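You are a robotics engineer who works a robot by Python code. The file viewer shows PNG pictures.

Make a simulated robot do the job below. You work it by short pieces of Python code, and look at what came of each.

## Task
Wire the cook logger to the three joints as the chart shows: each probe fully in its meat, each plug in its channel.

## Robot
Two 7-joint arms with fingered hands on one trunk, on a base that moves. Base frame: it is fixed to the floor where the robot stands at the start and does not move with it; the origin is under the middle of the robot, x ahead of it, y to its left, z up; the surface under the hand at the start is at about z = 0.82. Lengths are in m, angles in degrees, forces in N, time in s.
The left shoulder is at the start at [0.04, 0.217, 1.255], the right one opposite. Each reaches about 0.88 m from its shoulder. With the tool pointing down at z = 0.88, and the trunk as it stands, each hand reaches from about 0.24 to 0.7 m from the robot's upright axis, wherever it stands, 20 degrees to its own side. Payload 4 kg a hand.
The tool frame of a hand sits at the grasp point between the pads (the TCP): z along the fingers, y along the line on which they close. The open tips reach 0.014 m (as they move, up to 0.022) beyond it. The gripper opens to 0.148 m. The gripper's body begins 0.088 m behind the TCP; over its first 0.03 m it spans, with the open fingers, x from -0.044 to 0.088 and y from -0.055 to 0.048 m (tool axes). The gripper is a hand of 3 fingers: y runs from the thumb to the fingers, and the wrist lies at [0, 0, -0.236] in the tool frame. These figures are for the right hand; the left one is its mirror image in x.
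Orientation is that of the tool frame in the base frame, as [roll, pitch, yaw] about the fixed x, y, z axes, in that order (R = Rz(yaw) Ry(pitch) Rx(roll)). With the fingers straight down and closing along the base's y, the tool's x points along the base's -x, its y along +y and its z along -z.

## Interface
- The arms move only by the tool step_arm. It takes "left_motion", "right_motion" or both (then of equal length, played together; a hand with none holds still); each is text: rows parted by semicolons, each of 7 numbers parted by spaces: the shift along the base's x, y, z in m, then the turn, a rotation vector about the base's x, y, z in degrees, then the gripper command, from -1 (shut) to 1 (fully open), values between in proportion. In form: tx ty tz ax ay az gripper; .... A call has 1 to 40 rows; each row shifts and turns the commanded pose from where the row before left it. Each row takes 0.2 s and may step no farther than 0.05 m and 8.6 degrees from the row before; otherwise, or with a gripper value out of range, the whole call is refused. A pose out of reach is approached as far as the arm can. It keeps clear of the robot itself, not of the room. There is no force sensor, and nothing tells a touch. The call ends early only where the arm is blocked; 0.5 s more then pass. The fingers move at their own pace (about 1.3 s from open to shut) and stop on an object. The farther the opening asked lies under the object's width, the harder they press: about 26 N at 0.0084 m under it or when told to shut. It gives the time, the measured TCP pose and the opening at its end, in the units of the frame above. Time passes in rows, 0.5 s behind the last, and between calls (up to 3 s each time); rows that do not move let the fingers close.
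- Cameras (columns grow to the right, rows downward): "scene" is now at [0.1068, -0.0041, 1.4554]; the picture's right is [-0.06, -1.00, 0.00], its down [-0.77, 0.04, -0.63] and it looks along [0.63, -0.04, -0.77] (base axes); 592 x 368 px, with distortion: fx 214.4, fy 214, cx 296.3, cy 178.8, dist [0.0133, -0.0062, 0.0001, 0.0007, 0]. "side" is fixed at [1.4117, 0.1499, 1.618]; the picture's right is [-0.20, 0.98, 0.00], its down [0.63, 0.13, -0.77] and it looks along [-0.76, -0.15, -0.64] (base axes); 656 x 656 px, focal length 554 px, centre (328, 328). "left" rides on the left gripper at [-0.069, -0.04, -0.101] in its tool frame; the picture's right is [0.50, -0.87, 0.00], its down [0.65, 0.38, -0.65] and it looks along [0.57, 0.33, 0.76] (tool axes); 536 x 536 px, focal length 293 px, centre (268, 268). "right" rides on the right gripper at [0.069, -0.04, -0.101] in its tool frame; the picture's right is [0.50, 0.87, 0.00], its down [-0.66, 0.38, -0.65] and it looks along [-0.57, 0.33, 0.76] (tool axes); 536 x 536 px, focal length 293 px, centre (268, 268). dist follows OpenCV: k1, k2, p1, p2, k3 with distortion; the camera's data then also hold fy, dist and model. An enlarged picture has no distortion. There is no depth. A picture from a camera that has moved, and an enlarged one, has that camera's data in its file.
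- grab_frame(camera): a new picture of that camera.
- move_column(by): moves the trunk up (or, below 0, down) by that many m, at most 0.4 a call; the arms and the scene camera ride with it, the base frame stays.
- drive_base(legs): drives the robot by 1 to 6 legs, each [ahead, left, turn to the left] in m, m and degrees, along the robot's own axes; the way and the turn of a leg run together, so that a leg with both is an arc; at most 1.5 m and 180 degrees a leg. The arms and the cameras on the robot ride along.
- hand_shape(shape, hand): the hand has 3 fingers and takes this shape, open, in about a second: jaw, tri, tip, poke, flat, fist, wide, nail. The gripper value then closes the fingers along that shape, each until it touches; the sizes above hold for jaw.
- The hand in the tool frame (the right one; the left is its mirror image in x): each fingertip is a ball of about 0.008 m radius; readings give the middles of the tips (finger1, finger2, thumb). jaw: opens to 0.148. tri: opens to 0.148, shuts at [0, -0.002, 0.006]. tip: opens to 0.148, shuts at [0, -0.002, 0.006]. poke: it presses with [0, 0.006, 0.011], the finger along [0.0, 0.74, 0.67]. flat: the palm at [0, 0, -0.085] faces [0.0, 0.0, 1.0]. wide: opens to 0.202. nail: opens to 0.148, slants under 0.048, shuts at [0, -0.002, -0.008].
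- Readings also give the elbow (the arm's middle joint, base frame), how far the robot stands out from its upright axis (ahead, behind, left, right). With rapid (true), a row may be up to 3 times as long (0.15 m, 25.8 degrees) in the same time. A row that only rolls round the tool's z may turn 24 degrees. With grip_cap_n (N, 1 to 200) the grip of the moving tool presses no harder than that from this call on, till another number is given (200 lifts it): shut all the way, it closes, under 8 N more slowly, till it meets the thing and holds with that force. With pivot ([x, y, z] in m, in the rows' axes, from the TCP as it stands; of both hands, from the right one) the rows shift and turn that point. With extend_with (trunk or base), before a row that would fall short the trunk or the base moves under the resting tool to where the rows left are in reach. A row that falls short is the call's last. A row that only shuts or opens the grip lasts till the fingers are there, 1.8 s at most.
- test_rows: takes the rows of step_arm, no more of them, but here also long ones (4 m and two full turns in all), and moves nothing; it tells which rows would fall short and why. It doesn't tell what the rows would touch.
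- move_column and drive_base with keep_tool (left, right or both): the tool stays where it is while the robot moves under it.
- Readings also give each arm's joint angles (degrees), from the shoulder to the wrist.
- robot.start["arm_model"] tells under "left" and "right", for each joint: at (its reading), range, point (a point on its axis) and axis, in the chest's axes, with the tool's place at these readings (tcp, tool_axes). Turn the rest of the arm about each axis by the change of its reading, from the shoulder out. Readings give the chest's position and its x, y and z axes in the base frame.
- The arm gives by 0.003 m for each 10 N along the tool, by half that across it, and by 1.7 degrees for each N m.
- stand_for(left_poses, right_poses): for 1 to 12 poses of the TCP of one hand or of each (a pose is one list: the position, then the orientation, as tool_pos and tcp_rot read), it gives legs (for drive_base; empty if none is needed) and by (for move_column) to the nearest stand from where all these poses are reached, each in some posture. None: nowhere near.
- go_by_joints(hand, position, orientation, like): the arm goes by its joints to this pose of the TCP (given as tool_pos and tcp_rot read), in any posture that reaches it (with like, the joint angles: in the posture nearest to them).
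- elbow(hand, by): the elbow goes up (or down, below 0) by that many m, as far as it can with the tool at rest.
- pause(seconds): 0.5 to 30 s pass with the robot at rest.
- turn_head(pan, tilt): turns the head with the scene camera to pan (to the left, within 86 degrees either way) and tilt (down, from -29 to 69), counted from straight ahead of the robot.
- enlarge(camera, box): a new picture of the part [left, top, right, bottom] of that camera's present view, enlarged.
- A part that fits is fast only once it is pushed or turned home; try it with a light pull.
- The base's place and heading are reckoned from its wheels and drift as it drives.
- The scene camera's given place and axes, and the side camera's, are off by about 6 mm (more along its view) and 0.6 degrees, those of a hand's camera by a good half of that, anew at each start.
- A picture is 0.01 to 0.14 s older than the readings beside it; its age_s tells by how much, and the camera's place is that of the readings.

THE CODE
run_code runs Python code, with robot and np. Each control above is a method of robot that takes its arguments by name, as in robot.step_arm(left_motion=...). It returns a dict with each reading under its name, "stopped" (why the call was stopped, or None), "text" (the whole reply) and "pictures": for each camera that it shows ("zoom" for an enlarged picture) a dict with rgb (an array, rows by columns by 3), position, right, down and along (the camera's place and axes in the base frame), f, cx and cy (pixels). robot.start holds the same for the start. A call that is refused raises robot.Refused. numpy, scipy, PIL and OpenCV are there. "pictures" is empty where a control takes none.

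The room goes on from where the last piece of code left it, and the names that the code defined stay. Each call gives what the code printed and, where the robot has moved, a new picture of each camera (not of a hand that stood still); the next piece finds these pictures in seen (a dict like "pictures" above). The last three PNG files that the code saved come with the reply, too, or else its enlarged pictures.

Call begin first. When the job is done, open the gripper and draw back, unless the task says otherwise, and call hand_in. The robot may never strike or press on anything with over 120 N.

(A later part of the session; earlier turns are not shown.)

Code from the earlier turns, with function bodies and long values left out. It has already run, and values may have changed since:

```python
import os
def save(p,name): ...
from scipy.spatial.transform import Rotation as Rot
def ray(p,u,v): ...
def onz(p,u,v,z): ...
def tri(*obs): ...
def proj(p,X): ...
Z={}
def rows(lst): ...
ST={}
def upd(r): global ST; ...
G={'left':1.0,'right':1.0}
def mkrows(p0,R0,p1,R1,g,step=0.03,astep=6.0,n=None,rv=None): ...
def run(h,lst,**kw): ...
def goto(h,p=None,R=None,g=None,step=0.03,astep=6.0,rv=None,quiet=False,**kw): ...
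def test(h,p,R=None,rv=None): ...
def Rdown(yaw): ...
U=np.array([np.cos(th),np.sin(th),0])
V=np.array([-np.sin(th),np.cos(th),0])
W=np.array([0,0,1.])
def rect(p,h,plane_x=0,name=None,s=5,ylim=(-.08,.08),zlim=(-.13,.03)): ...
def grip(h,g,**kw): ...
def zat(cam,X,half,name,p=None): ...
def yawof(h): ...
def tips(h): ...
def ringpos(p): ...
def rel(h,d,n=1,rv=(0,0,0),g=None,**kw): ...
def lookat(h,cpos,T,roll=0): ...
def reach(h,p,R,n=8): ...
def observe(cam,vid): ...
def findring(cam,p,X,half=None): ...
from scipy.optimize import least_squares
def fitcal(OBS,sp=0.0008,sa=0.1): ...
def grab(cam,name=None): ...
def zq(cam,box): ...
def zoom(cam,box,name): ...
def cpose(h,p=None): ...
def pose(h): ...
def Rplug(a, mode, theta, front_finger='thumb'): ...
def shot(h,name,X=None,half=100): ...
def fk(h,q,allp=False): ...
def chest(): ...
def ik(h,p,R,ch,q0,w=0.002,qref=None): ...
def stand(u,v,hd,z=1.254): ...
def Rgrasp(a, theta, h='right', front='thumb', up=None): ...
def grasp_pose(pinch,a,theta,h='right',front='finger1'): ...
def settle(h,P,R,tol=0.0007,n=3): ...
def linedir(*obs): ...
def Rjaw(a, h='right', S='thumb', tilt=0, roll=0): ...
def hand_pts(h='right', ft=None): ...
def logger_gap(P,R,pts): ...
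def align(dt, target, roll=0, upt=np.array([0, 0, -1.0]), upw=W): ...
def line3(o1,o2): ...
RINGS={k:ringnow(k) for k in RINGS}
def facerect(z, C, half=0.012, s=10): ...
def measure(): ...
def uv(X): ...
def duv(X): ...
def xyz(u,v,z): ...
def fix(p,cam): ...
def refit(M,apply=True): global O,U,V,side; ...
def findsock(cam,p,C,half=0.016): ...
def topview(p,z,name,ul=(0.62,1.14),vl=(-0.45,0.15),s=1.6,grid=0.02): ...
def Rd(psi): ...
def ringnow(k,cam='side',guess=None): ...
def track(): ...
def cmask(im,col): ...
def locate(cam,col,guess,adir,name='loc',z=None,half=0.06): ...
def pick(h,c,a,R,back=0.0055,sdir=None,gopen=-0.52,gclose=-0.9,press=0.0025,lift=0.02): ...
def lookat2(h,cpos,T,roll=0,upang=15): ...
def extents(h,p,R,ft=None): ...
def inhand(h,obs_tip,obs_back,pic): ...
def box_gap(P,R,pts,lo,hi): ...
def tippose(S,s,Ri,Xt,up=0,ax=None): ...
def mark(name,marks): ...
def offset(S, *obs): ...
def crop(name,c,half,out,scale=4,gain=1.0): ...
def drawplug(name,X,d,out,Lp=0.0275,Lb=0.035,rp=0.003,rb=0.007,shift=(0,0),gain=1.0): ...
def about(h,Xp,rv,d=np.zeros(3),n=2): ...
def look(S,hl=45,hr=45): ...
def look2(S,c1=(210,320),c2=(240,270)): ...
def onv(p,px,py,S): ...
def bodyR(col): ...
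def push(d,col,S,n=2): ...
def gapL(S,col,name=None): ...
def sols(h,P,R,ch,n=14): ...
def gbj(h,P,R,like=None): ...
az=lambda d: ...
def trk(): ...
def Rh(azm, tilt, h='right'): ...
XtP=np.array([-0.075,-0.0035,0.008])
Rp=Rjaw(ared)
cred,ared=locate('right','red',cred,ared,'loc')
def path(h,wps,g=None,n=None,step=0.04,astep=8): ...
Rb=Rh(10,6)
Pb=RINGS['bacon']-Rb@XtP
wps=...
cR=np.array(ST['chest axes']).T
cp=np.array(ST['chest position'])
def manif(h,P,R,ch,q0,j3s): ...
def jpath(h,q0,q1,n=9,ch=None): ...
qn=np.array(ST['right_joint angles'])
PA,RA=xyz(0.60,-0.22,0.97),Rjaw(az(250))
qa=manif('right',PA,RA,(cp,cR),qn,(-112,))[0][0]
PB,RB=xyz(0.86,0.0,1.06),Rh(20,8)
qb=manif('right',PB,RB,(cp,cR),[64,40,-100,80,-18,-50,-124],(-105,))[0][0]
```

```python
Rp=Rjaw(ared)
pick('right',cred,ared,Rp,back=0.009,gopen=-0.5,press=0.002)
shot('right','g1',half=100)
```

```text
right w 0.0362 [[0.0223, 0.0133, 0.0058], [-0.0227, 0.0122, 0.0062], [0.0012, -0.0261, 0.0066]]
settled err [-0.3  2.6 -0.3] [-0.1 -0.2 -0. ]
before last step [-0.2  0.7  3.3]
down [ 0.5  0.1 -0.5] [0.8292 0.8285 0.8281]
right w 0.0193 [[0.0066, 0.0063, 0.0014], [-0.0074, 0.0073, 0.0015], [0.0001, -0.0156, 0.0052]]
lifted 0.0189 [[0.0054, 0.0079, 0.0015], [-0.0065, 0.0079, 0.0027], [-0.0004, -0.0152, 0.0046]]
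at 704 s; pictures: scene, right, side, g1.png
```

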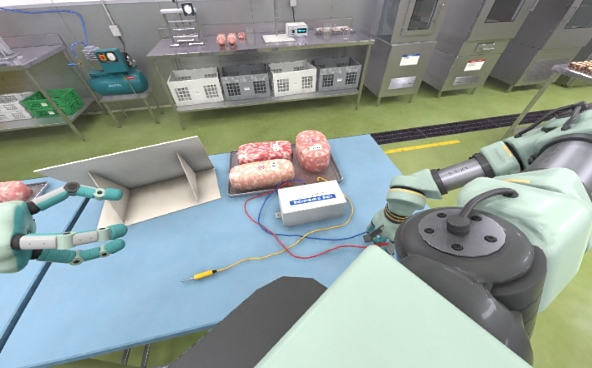

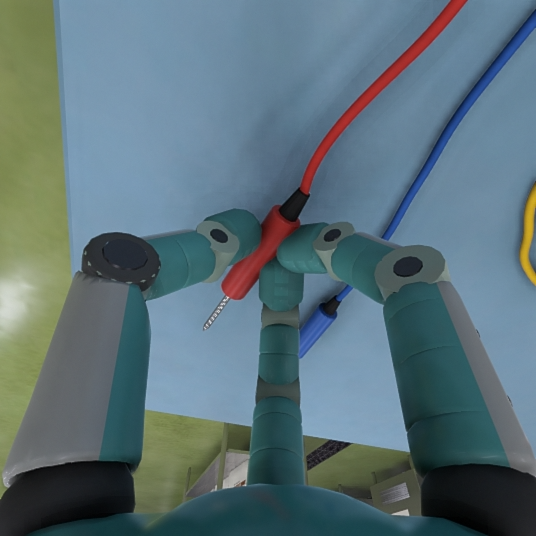

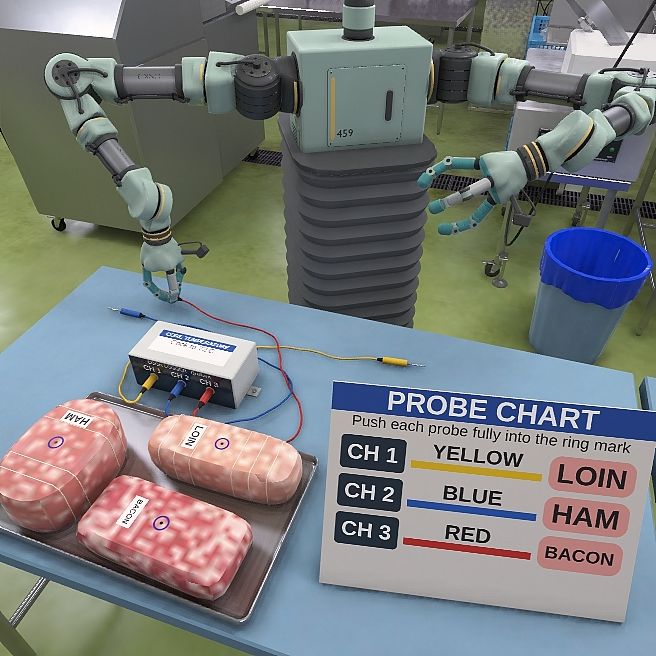

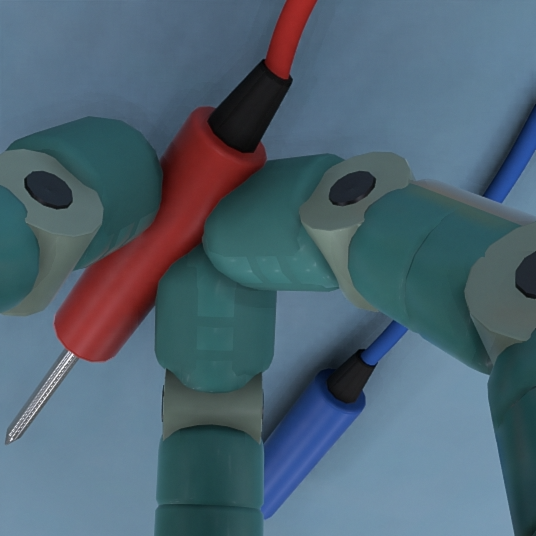

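```python
goto('right',xyz(0.53,-0.35,0.90),Rp,quiet=True)
PA,RA=xyz(0.59,-0.24,0.99),Rjaw(az(255))
goto('right',PA,RA)
cR=np.array(ST['chest axes']).T; cp=np.array(ST['chest position']); qn=np.array(ST['right_joint angles']); print(qn)
PB,RB=xyz(0.86,-0.01,1.07),Rh(20,8)
qb=manif('right',PB,RB,(cp,cR),[64,40,-100,80,-18,-50,-124],(-105,))[0][0]; print(np.round(qb))
jpath('right',qn,qb)
```

```text
right at [ 0.5656 -0.3014  0.9891] err mm [ 0.9 -1.3 -1.5] deg [ 0.2  0.3 -0.1] w 0.0187
[  74.1   89.7  -82.9  135.1 -127.4  100.9 -120.8]
[  77.   57. -105.  114.    7.  -81. -138.]
[ 0.59 -0.24  0.99] z [-0.  0. -1.] needle [-0.26 -0.97 -0.  ] elbow [ 0.49 -0.5   1.26]
[ 0.58 -0.15  0.99] z [-0.09  0.31 -0.95] needle [-0.1  -0.95 -0.31] elbow [ 0.51 -0.49  1.25]
[ 0.58 -0.07  1.01] z [-0.15  0.61 -0.78] needle [-0.06 -0.79 -0.6 ] elbow [ 0.53 -0.47  1.24]
[0.59 0.01 1.05] z [-0.12  0.83 -0.55] needle [-0.11 -0.56 -0.82] elbow [ 0.55 -0.45  1.24]
[0.63 0.05 1.09] z [ 0.03  0.95 -0.31] needle [-0.19 -0.3  -0.94] elbow [ 0.56 -0.43  1.23]
[0.7  0.07 1.12] z [ 0.27  0.95 -0.14] needle [-0.22 -0.08 -0.97] elbow [ 0.58 -0.41  1.22]
[0.76 0.07 1.12] z [ 0.54  0.84 -0.07] needle [-0.21  0.06 -0.98] elbow [ 0.59 -0.39  1.22]
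[0.82 0.04 1.1 ] z [ 0.78  0.62 -0.09] needle [-0.16  0.07 -0.98] elbow [ 0.6  -0.37  1.21]
[ 0.86 -0.01  1.07] z [ 0.93  0.34 -0.14] needle [-0.13 -0.05 -0.99] elbow [ 0.61 -0.35  1.21]
at 707 s; pictures: scene, right, side
```

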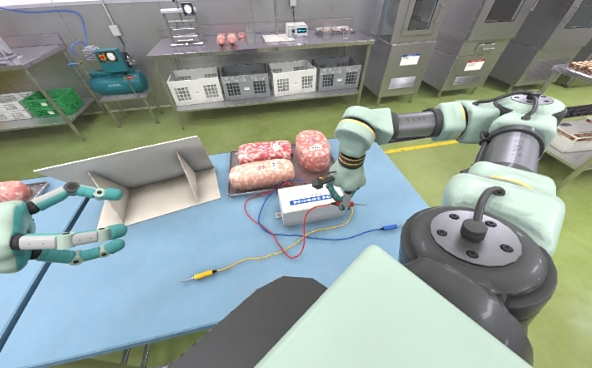

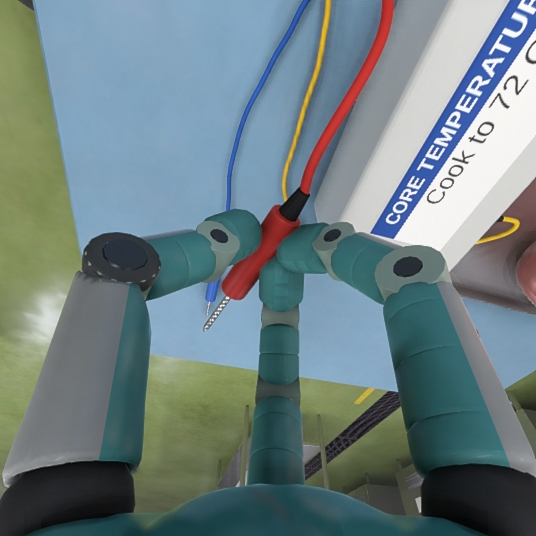

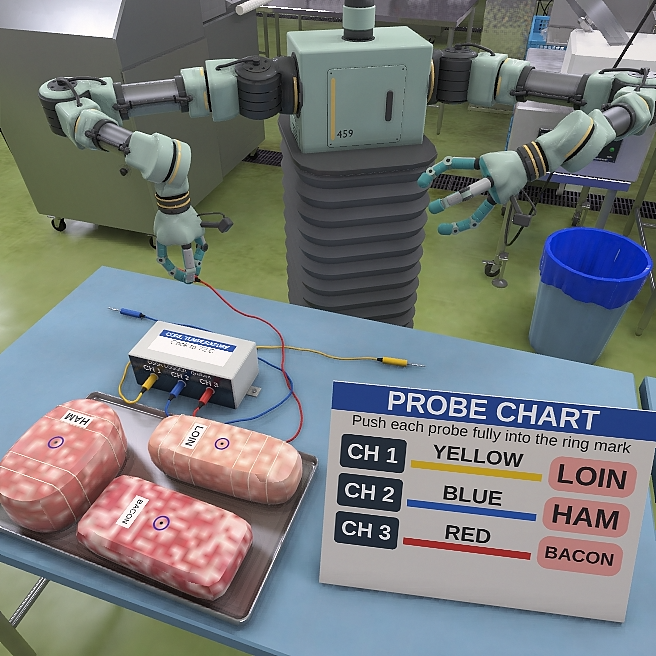

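```python
gbj('right',PB,RB,qb)
print(ST['right_fingertips'])
Rb=Rh(10,6); XtP=np.array([-0.071,-0.0035,0.008]); Pb=RINGS['bacon']-Rb@XtP
print(robot.test_rows(right_motion=rows(path('right',[(Pb+W*0.06+V*0.03,Rb),(Pb,Rb),(Pb-W*0.012,Rb),(Pb-W*0.014,Rh(10,22)),(Pb-W*0.04,Rh(10,22))],n=4)))['text'])
```

```text
Traceback (most recent call last):
  File "code136", line 2, in <module>
    gbj('right',PB,RB,qb)
    ~~~^^^^^^^^^^^^^^^^^^
  File "code105", line 5, in gbj
    r=upd(robot.go_by_joints(**kw)); print(r['stopped'],ST[h+'_joint angles'],np.round(uv(pose(h)[0]),3)); return r
          ~~~~~~~~~~~~~~~~~~^^^^^^
Refused: it found no way there; nothing moved
at 707 s; pictures: scene, side
```

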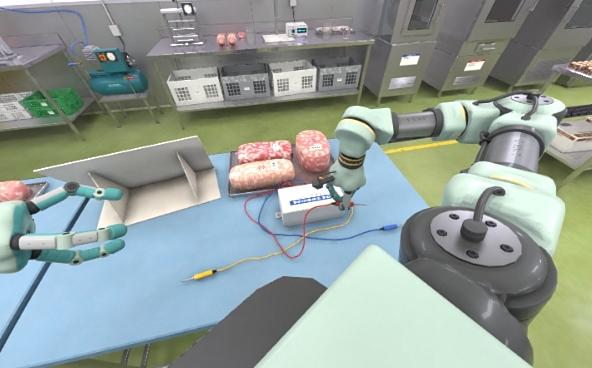

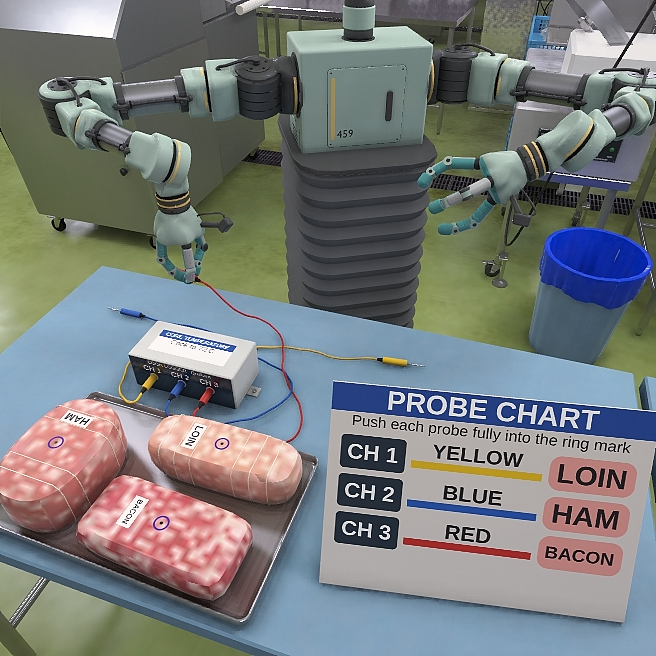

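```python
def gq(h,q):
    cp,cR=np.array(ST['chest position']),np.array(ST['chest axes']).T
    t,R=fk(h,q); return gbj(h,cp+cR@t,cR@R,q)
gq('right',qn+(qb-qn)*0.36)
print(ST['right_fingertips'])
```

```text
None [70.0, 78.5, -85.6, 128.0, -80.7, 36.2, -126.8] [ 0.589 -0.003  1.046]
[[0.0054, 0.0079, 0.0015], [-0.0065, 0.0079, 0.0027], [-0.0004, -0.0152, 0.0046]]
at 710 s; pictures: scene, right, side
```

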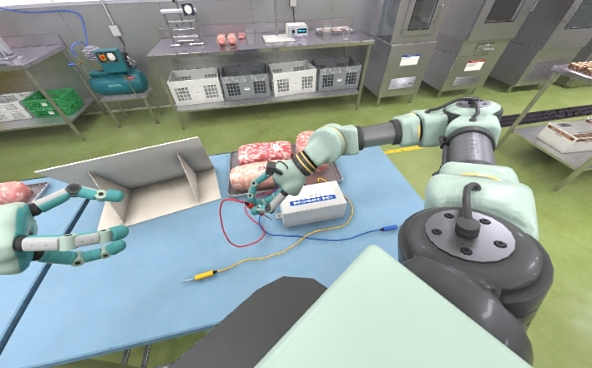

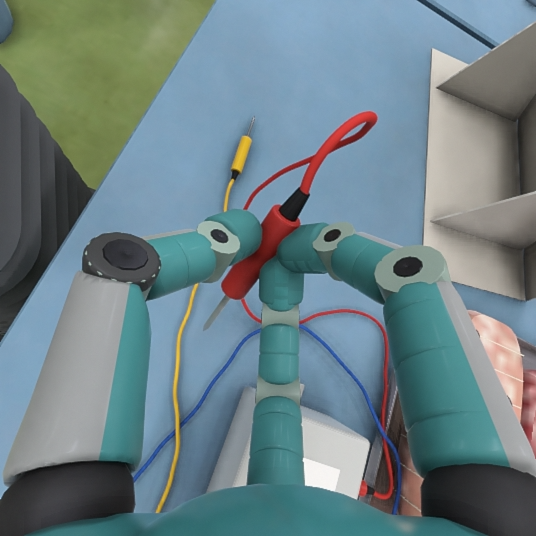

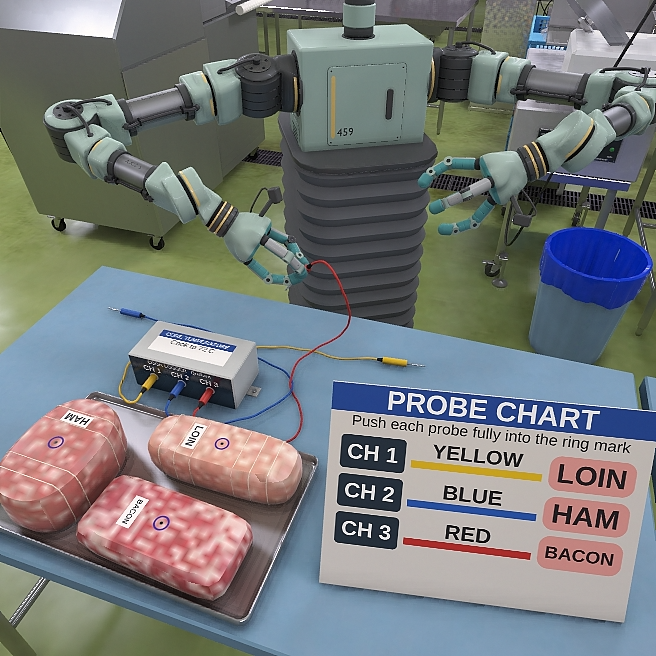

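```python
gbj('right',PB,RB,qb)
print(ST['right_fingertips'])
Rb=Rh(10,6); XtP=np.array([-0.071,-0.0035,0.008]); Pb=RINGS['bacon']-Rb@XtP
print(robot.test_rows(right_motion=rows(path('right',[(Pb+W*0.06+V*0.03,Rb),(Pb,Rb),(Pb-W*0.012,Rb),(Pb-W*0.014,Rh(10,22)),(Pb-W*0.04,Rh(10,22))],n=4)))['text'])
```

```text
Traceback (most recent call last):
  File "code138", line 2, in <module>
    gbj('right',PB,RB,qb)
    ~~~^^^^^^^^^^^^^^^^^^
  File "code105", line 5, in gbj
    r=upd(robot.go_by_joints(**kw)); print(r['stopped'],ST[h+'_joint angles'],np.round(uv(pose(h)[0]),3)); return r
          ~~~~~~~~~~~~~~~~~~^^^^^^
Refused: it found no way there; nothing moved
at 710 s; pictures: scene, side
```

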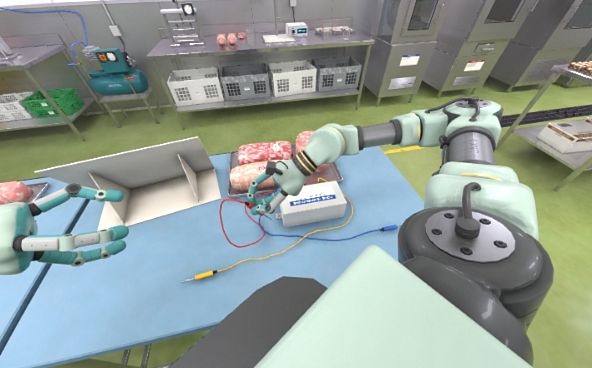

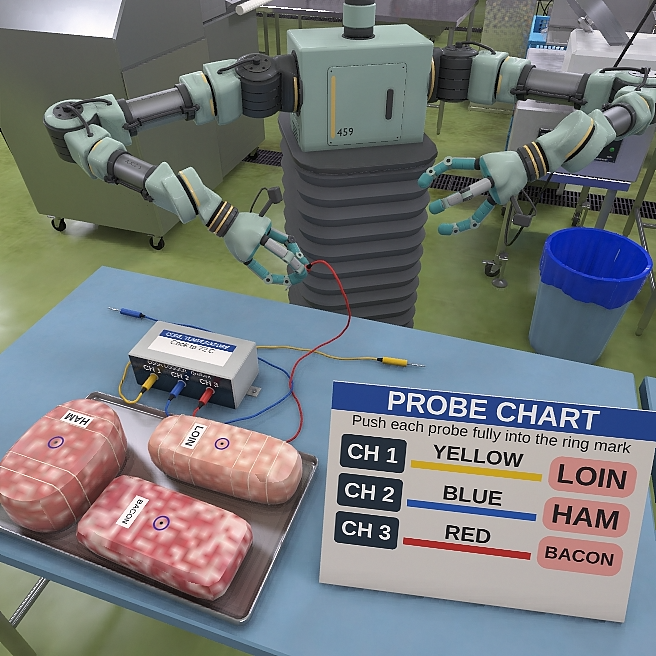

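```python
cR=np.array(ST['chest axes']).T; cp=np.array(ST['chest position']); qn=np.array(ST['right_joint angles'])
done=False
for PB,RB in ((xyz(0.88,0.02,1.07),Rh(40,8)),(xyz(0.80,0.05,1.08),Rh(55,8)),(xyz(0.75,0.06,1.09),Rh(62,10))):
    qb=manif('right',PB,RB,(cp,cR),[70,50,-100,90,-18,-40,-124],(-100,))[0][0]; print(np.round(qb))
    jpath('right',qn,qb,n=5)
    try:
        gbj('right',PB,RB,qb); done=True; break
    except robot.Refused as e: print('refused',e)
if done:
    Rb=Rh(10,6); XtP=np.array([-0.071,-0.0035,0.008]); Pb=RINGS['bacon']-Rb@XtP
    print(robot.test_rows(right_motion=rows(path('right',[(Pb+W*0.06+V*0.03,Rb),(Pb,Rb),(Pb-W*0.012,Rb),(Pb-W*0.014,Rh(10,22)),(Pb-W*0.04,Rh(10,22))],n=4)))['text'])
```

```text
[  75.   61. -100.  102.  -19.  -41. -144.]
[ 0.59 -0.01  1.05] z [-0.13  0.81 -0.58] needle [-0.1  -0.59 -0.8 ] elbow [ 0.54 -0.46  1.24]
[0.64 0.04 1.07] z [ 0.01  0.92 -0.38] needle [-0.16 -0.37 -0.91] elbow [ 0.56 -0.44  1.23]
[0.72 0.06 1.09] z [ 0.25  0.94 -0.23] needle [-0.18 -0.19 -0.96] elbow [ 0.57 -0.42  1.22]
[0.8  0.05 1.08] z [ 0.52  0.84 -0.16] needle [-0.15 -0.09 -0.98] elbow [ 0.59 -0.39  1.21]
[0.88 0.02 1.07] z [ 0.76  0.64 -0.14] needle [-0.11 -0.09 -0.99] elbow [ 0.6  -0.37  1.21]
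None [73.2, 61.7, -98.2, 103.4, -18.8, -41.2, -145.2] [0.879 0.019 1.069]
every row is in reach
right fingertips at the last pose, as now bent (base frame): [[1.035, -0.175, 0.919], [1.03, -0.176, 0.909], [1.033, -0.153, 0.914]]
at 714 s; pictures: scene, right, side
```

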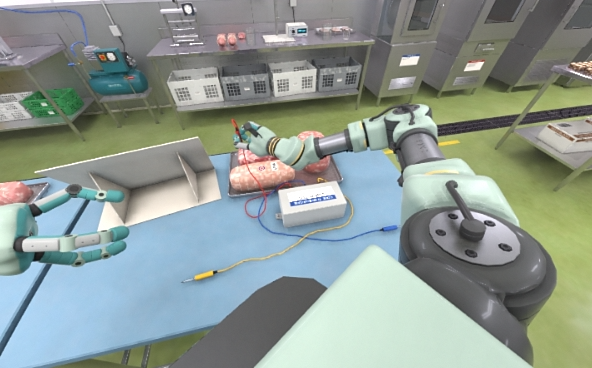

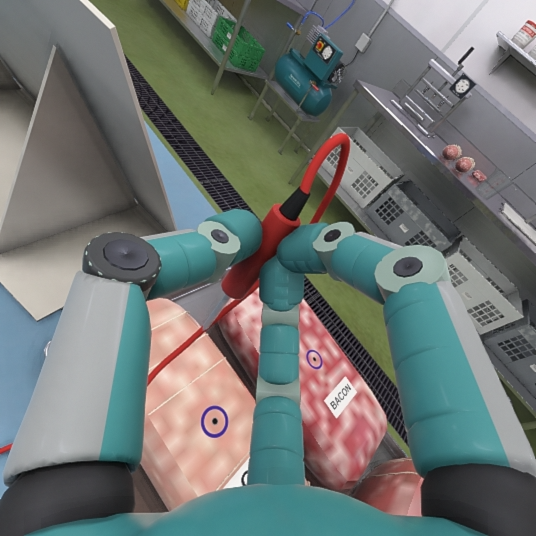

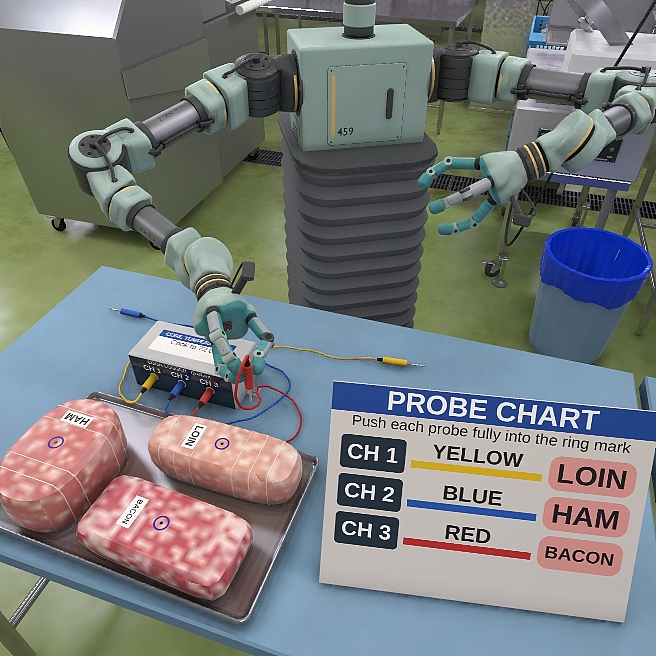

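```python
goto('right',Pb+W*0.08+V*0.085-U*0.03,Rh(20,6),step=0.02,quiet=True)
goto('right',Pb+W*0.035,Rb,step=0.02)
print(ST['right_joint angles'],ST['right_fingertips'],ST['chest position'],uv(np.array(ST['right_elbow'])))
def lookP(K,hs=46,hr=60,dz=0.02):
    X=RINGS[K]+W*dz
    zat('side',X,hs,'t1'); zat('right',X-W*dz*0.5,hr,'t2')
    t,R=pose('right'); print('pred tip-ring',np.round(duv(t+R@XtP-RINGS[K])*1000,1),ST['right_fingertips'])
lookP('bacon',hs=50,hr=80,dz=0.05)
```

```text
right at [ 1.0289 -0.1694  0.9893] err mm [-0.4 -0.3  0.4] deg [ 0.1 -0.2 -0.1] w 0.0186
[63.9, 43.5, -91.5, 60.6, -16.6, -49.3, -133.7] [[0.0054, 0.0079, 0.0015], [-0.0065, 0.0079, 0.0027], [-0.0006, -0.0136, 0.0042]] [0.1439, -0.0449, 1.2702] [ 0.6161 -0.2715  1.143 ]
pred tip-ring [-0.2 -0.2 35.4] [[0.0054, 0.0079, 0.0015], [-0.0065, 0.0079, 0.0027], [-0.0006, -0.0136, 0.0042]]
at 717 s; pictures: scene, right, side, t1.png, t2.png
```

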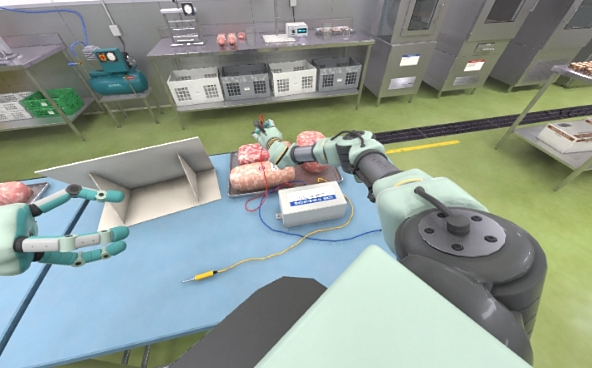

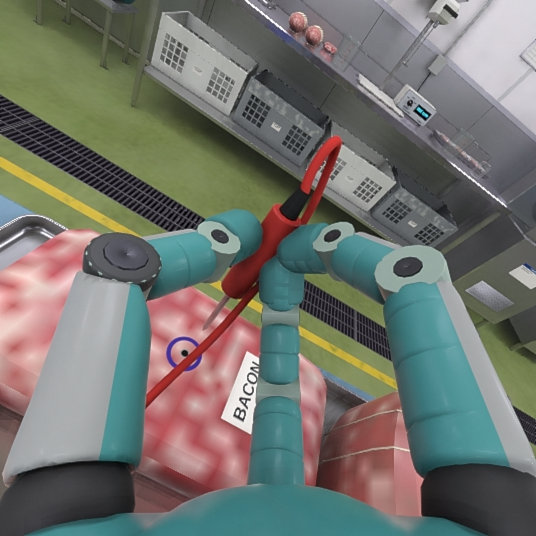

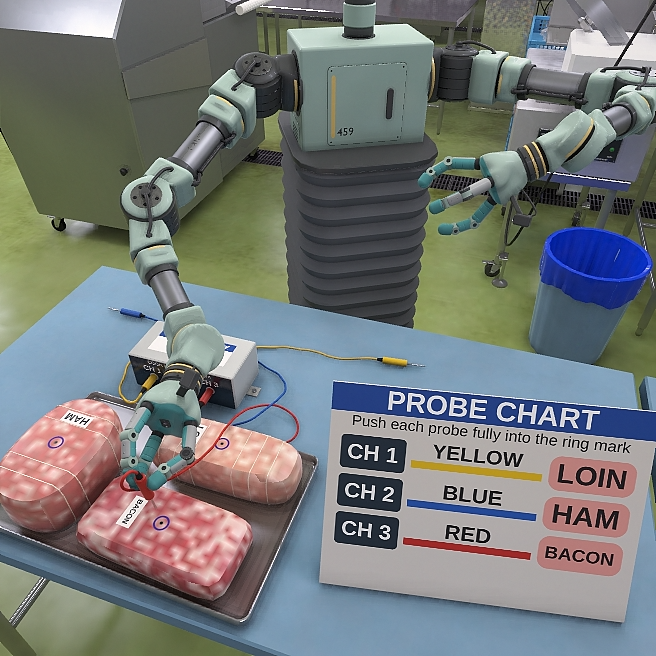

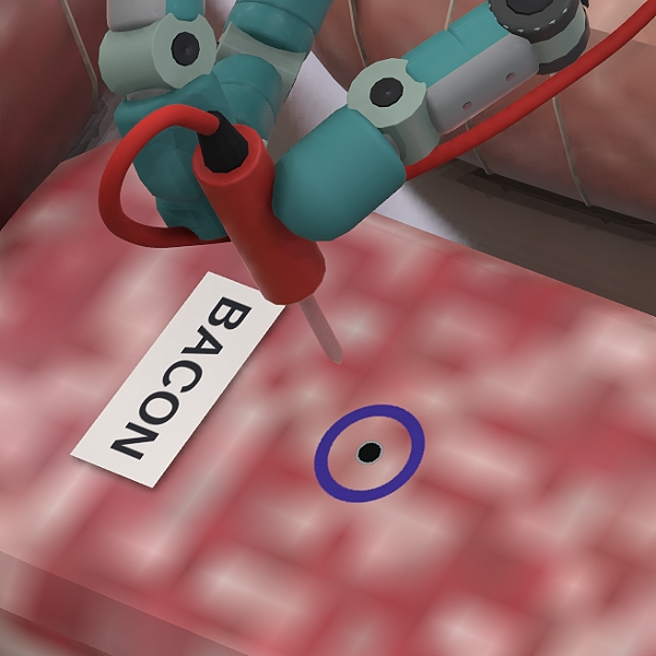

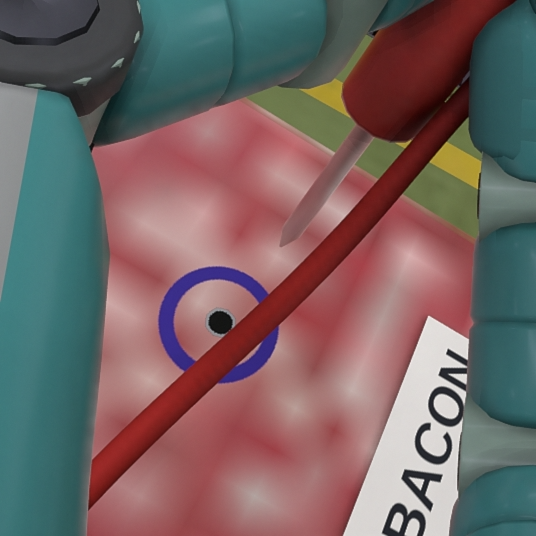

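```python
pr=grab('right'); t,R=cpose('right',pr)
zat('right',t+R@np.array([-0.02,-0.0035,0.008]),90,'t3',pr)
K='bacon'
d=offset(RINGS[K],(Z['t1'],(338,364),(370,452)),(Z['t2'],(282,246),(220,322)))
print('hole by two views',tri((Z['t1'],370,452),(Z['t2'],220,322)),uv(tri((Z['t1'],370,452),(Z['t2'],220,322))[0]),uv(RINGS[K]))
dd=linedir((Z['t1'],(228,155),(338,364)),(Z['t2'],(366,130),(282,246))); print(duv(dd),R.T@dd, R.T@(RINGS[K]+d-t))
```

```text
offset mm [-0.1 -0.2 34.4] res [0.31 0.08 0.29 0.02]
hole by two views (array([ 1.0295, -0.165 ,  0.8829]), [0.0004, 0.0004]) [ 1.0391 -0.0596  0.8822] [ 1.0394 -0.0601  0.8818]
[-0.1089 -0.0095 -0.994 ] [-0.9999 -0.0082 -0.0072] [-0.072  -0.0035  0.0082]
at 717 s; pictures: t3.png
```

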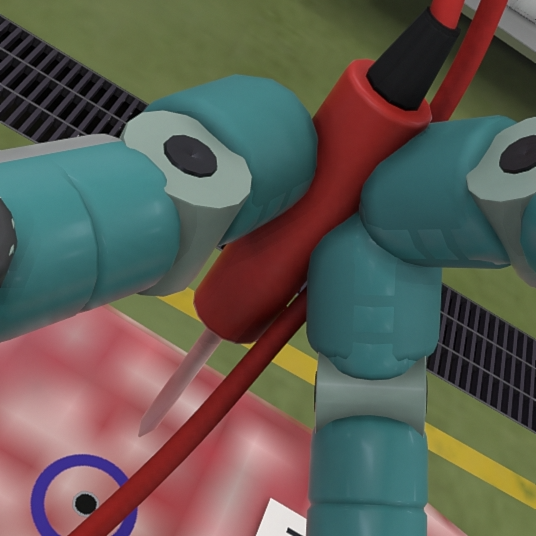

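```python
XtP=R.T@(RINGS[K]+d-t)
Rb=Rh(10,5)
goto('right',RINGS[K]+W*0.004-Rb@XtP,Rb,step=0.01)
def lookQ(K,hs=46,hr=45):
    X=RINGS[K]+W*0.005
    zat('side',X,hs,'t1'); zat('right',X,hr,'t2'); os.remove('t1.png'); os.remove('t2.png')
    c1=proj(Z['t1'],X); c2=proj(Z['t2'],X)
    crop('t1',c1,70,'c1',scale=5); crop('t2',c2,120,'c2',scale=3,gain=1.3)
    print('origin c1',int(c1[0]-70),int(c1[1]-70),'/5; c2',int(c2[0]-120),int(c2[1]-120),'/3')
    OQ[:]=[np.array([int(c1[0]-70),int(c1[1]-70)]),np.array([int(c2[0]-120),int(c2[1]-120)])]
    t,R=cpose('right'); print('pred tip-ring',np.round(duv(t+R@XtP-RINGS[K])*1000,1),ST['right_fingertips'])
OQ=[None,None]
def offQ(K,t1,h1,t2,h2):
    return offset(RINGS[K],(Z['t1'],OQ[0]+np.array(t1)/5,OQ[0]+np.array(h1)/5),(Z['t2'],OQ[1]+np.array(t2)/3,OQ[1]+np.array(h2)/3))
lookQ(K)
```

```text
right at [ 1.0281 -0.1702  0.9617] err mm [ 0.  -1.   2.8] deg [-0.   0.2  0.1] w 0.0186
origin c1 255 259 /5; c2 150 149 /3
pred tip-ring [-0.1 -1.   6.8] [[0.0054, 0.0079, 0.0015], [-0.0065, 0.0079, 0.0027], [-0.0006, -0.0136, 0.0042]]
at 719 s; pictures: scene, right, side, c1.png, c2.png
```

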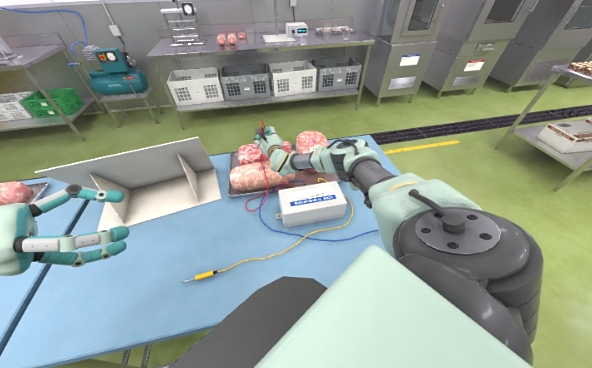

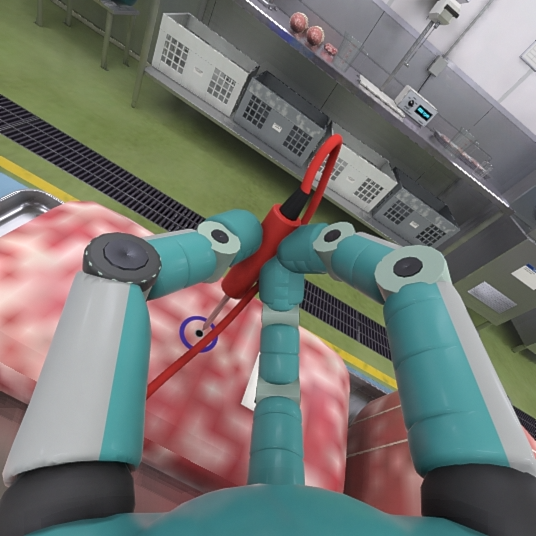

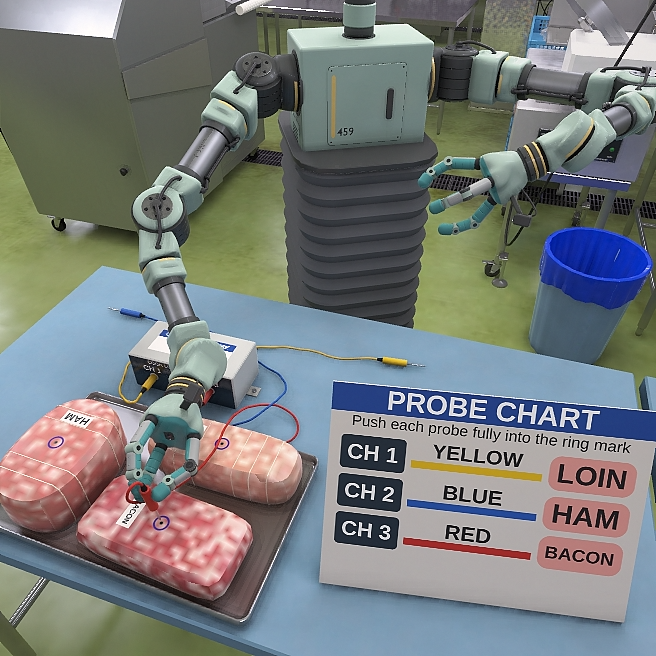

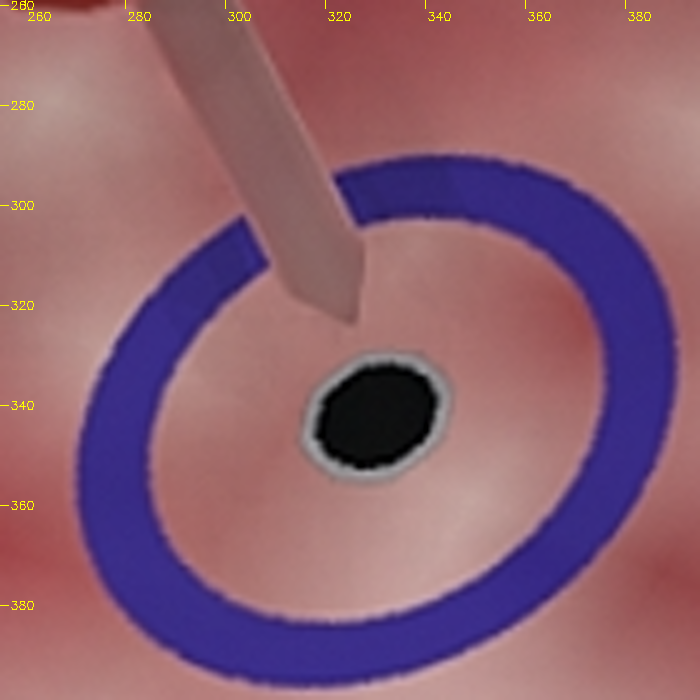

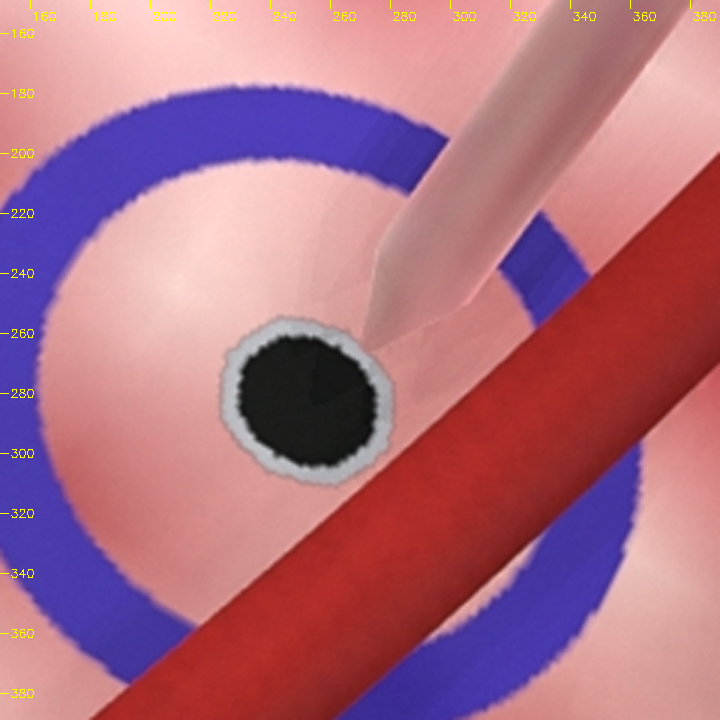

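```python
d=offQ(K,(352,323),(377,416),(368,348),(307,401))
rel('right',W*0.001-d,n=2)
lookQ(K); print(ST['chest position'],ST['right_joint angles'])
```

```text
offset mm [-0.7 -0.4  5.6] res [0.02 0.   0.02 0.  ]
origin c1 255 259 /5; c2 148 148 /3
pred tip-ring [ 1.6 -1.6  0.5] [[0.0054, 0.0079, 0.0015], [-0.0065, 0.0079, 0.0027], [-0.0006, -0.0136, 0.0042]]
[0.1439, -0.0446, 1.2702] [60.3, 39.7, -91.2, 52.4, -25.1, -47.4, -125.8]
at 721 s; pictures: scene, right, side, c1.png, c2.png
```

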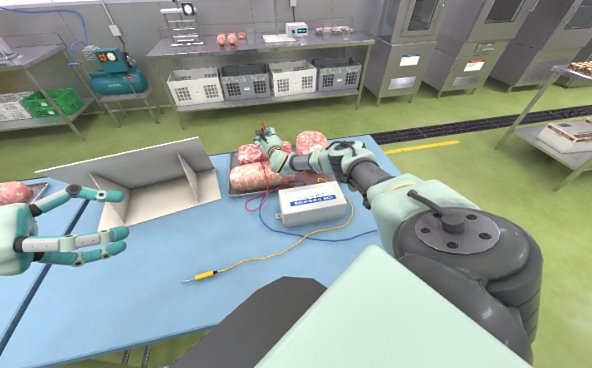

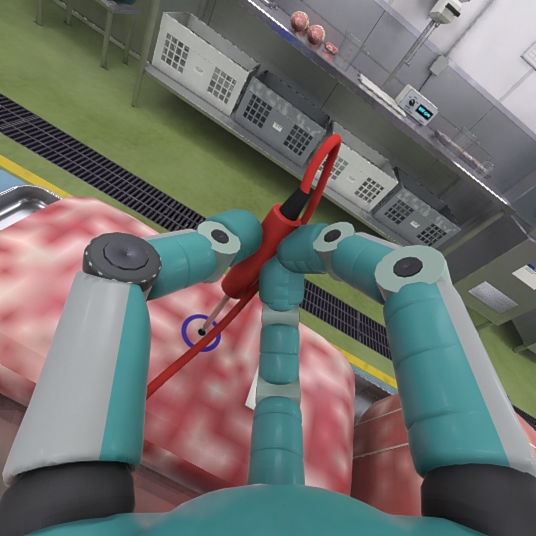

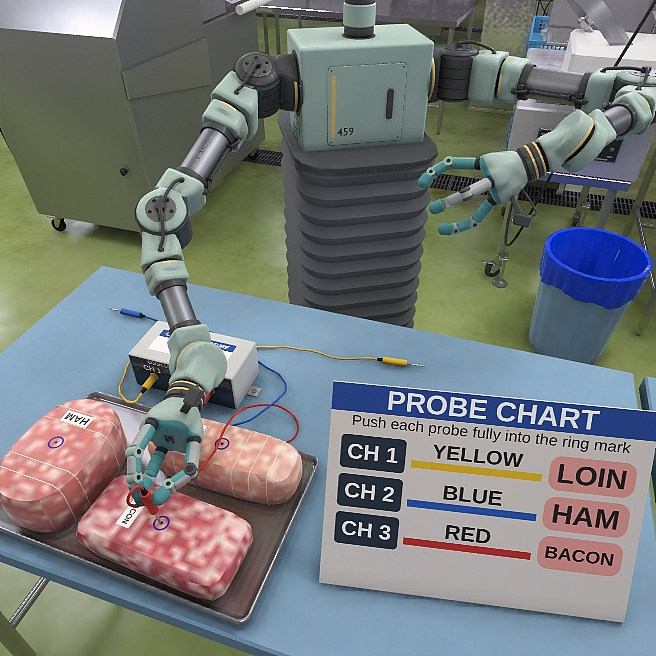

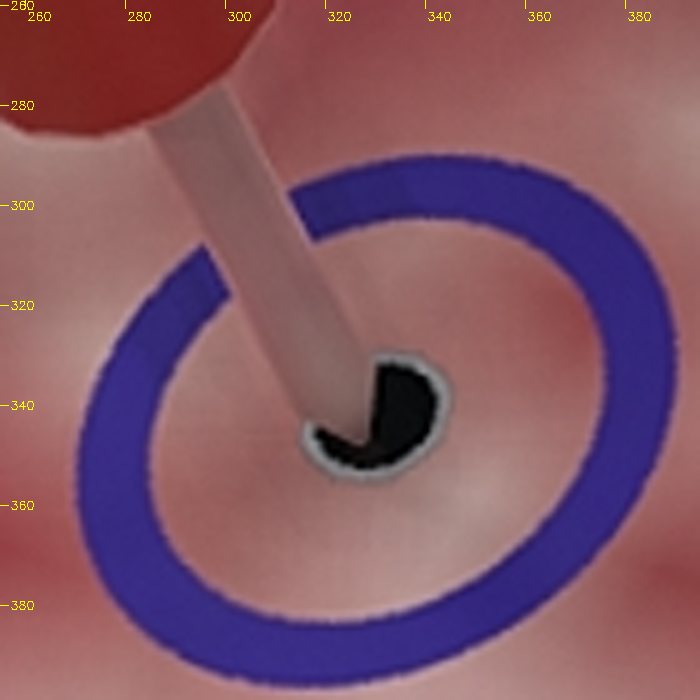

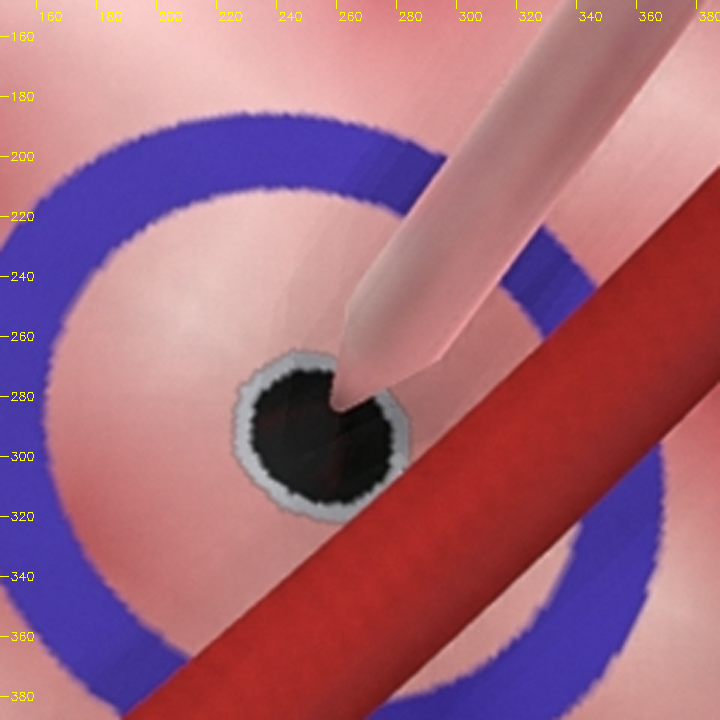

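```python
d=offQ(K,(366,442),(377,416),(338,408),(322,437))
rel('right',-(d-W*d[2])*0.8,n=1)
def down(K,dz,n=2,lat=np.zeros(3)):
    rel('right',-W*dz+lat,n=n); t,R=cpose('right')
    print('tip-ring',np.round(duv(t+R@XtP-RINGS[K])*1000,1),'pinch',np.round(duv(t+R@np.array([0,-0.0035,0.008])-RINGS[K])*1000,1),ST['right_fingertips'])
down(K,0.004); down(K,0.004); down(K,0.003)
zat('side',RINGS[K]+W*0.03,46,'t1'); zat('right',RINGS[K]+W*0.03,100,'t2')
```

```text
offset mm [ 1.2  0.1 -0. ] res [-0.13 -0.03 -0.14 -0.01]
tip-ring [ 0.9 -0.3 -4. ] pinch [ 7.   0.8 67.7] [[0.0054, 0.0079, 0.0015], [-0.005, 0.0083, 0.0026], [-0.0006, -0.0136, 0.0042]]
tip-ring [ 0.3 -0.8 -6.8] pinch [ 6.4  0.4 65. ] [[0.0054, 0.0079, 0.0015], [-0.005, 0.0083, 0.0026], [-0.0006, -0.0136, 0.0042]]
tip-ring [ 0.9 -0.1 -9. ] pinch [ 6.9  1.  62.8] [[0.0054, 0.0079, 0.0015], [-0.005, 0.0083, 0.0026], [-0.0006, -0.0136, 0.0042]]
at 724 s; pictures: scene, right, side, t1.png, t2.png
```

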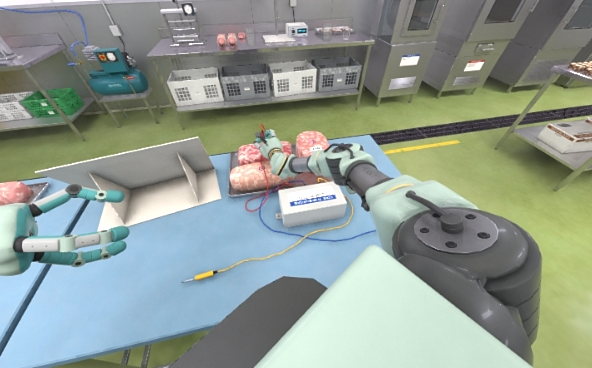

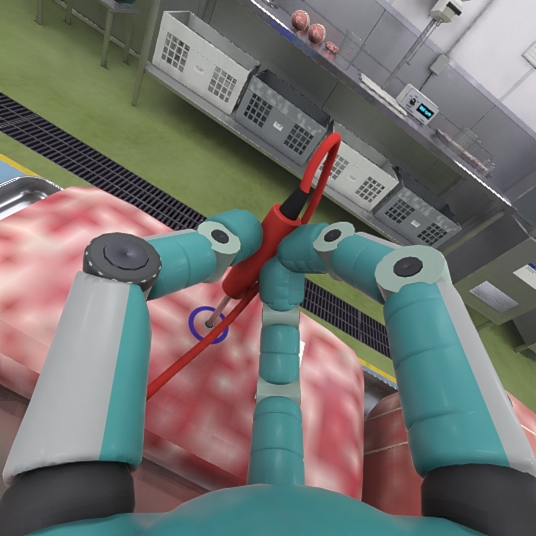

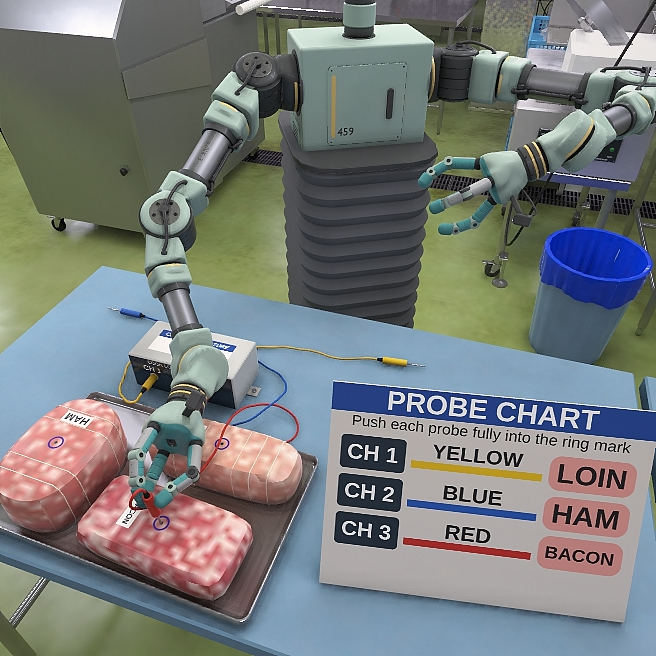

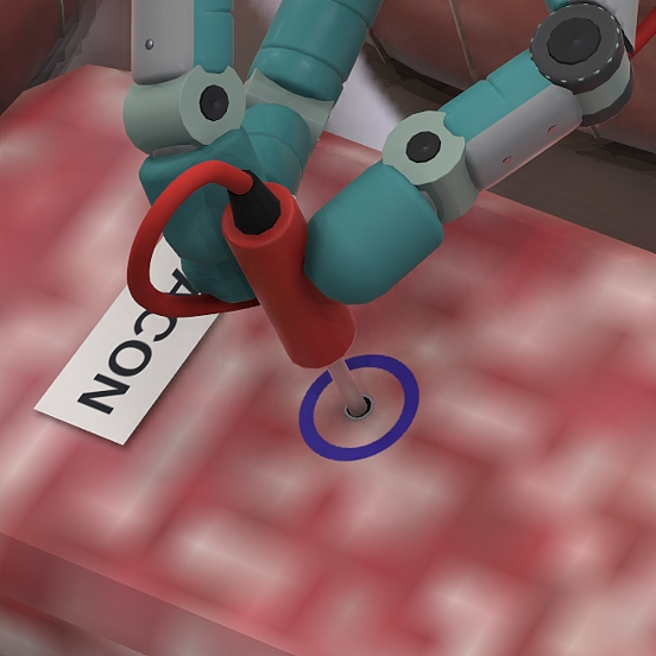

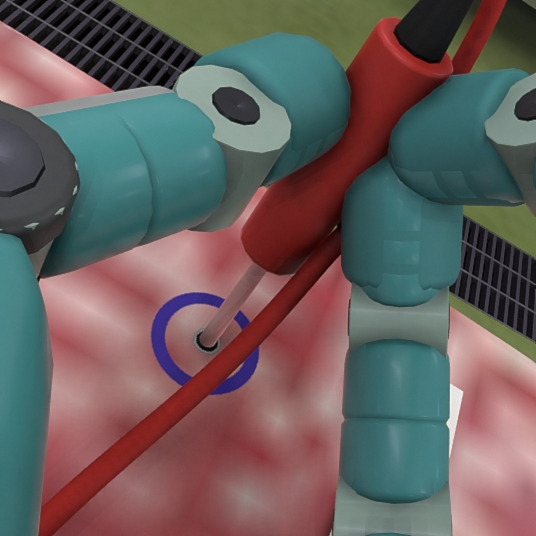

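```python
down(K,0.005)
PIN=np.array([0,-0.0035,0.006])
grip('right',-0.9,grip_cap_n=8)
t,R=cpose('right'); pv=t+R@PIN
e=(pv-RINGS[K]); e[2]=0; print(duv(e))
ax=-R[:,1]; ax=ax-W*ax[2]; ax/=np.linalg.norm(ax); print(duv(ax))
about('right',pv,ax*8,d=-e*0.6,n=4)
zat('side',RINGS[K]+W*0.03,46,'t1'); zat('right',RINGS[K]+W*0.03,100,'t2')
t,R=cpose('right'); print(np.round(duv(t+R@PIN-RINGS[K])*1000,1),duv(R[:,2]),ST['right_fingertips'])
```

```text
tip-ring [ -0.7  -0.1 -12.1] pinch [ 5.1  0.9 59.7] [[0.0054, 0.0079, 0.0015], [-0.005, 0.0083, 0.0026], [-0.0006, -0.0136, 0.0042]]
right w 0.0175 [[0.0059, 0.0074, 0.0019], [-0.005, 0.0083, 0.0026], [0.0006, -0.0148, 0.0055]]
[0.0026 0.0006 0.    ]
[-0.1761  0.9844  0.    ]
[ 2.2 -0.  58.6] [ 0.9611  0.1687 -0.2186] [[0.0064, 0.0076, 0.0019], [-0.006, 0.0086, 0.0028], [0.0003, -0.0163, 0.0052]]
at 726 s; pictures: scene, right, side, t1.png, t2.png
```

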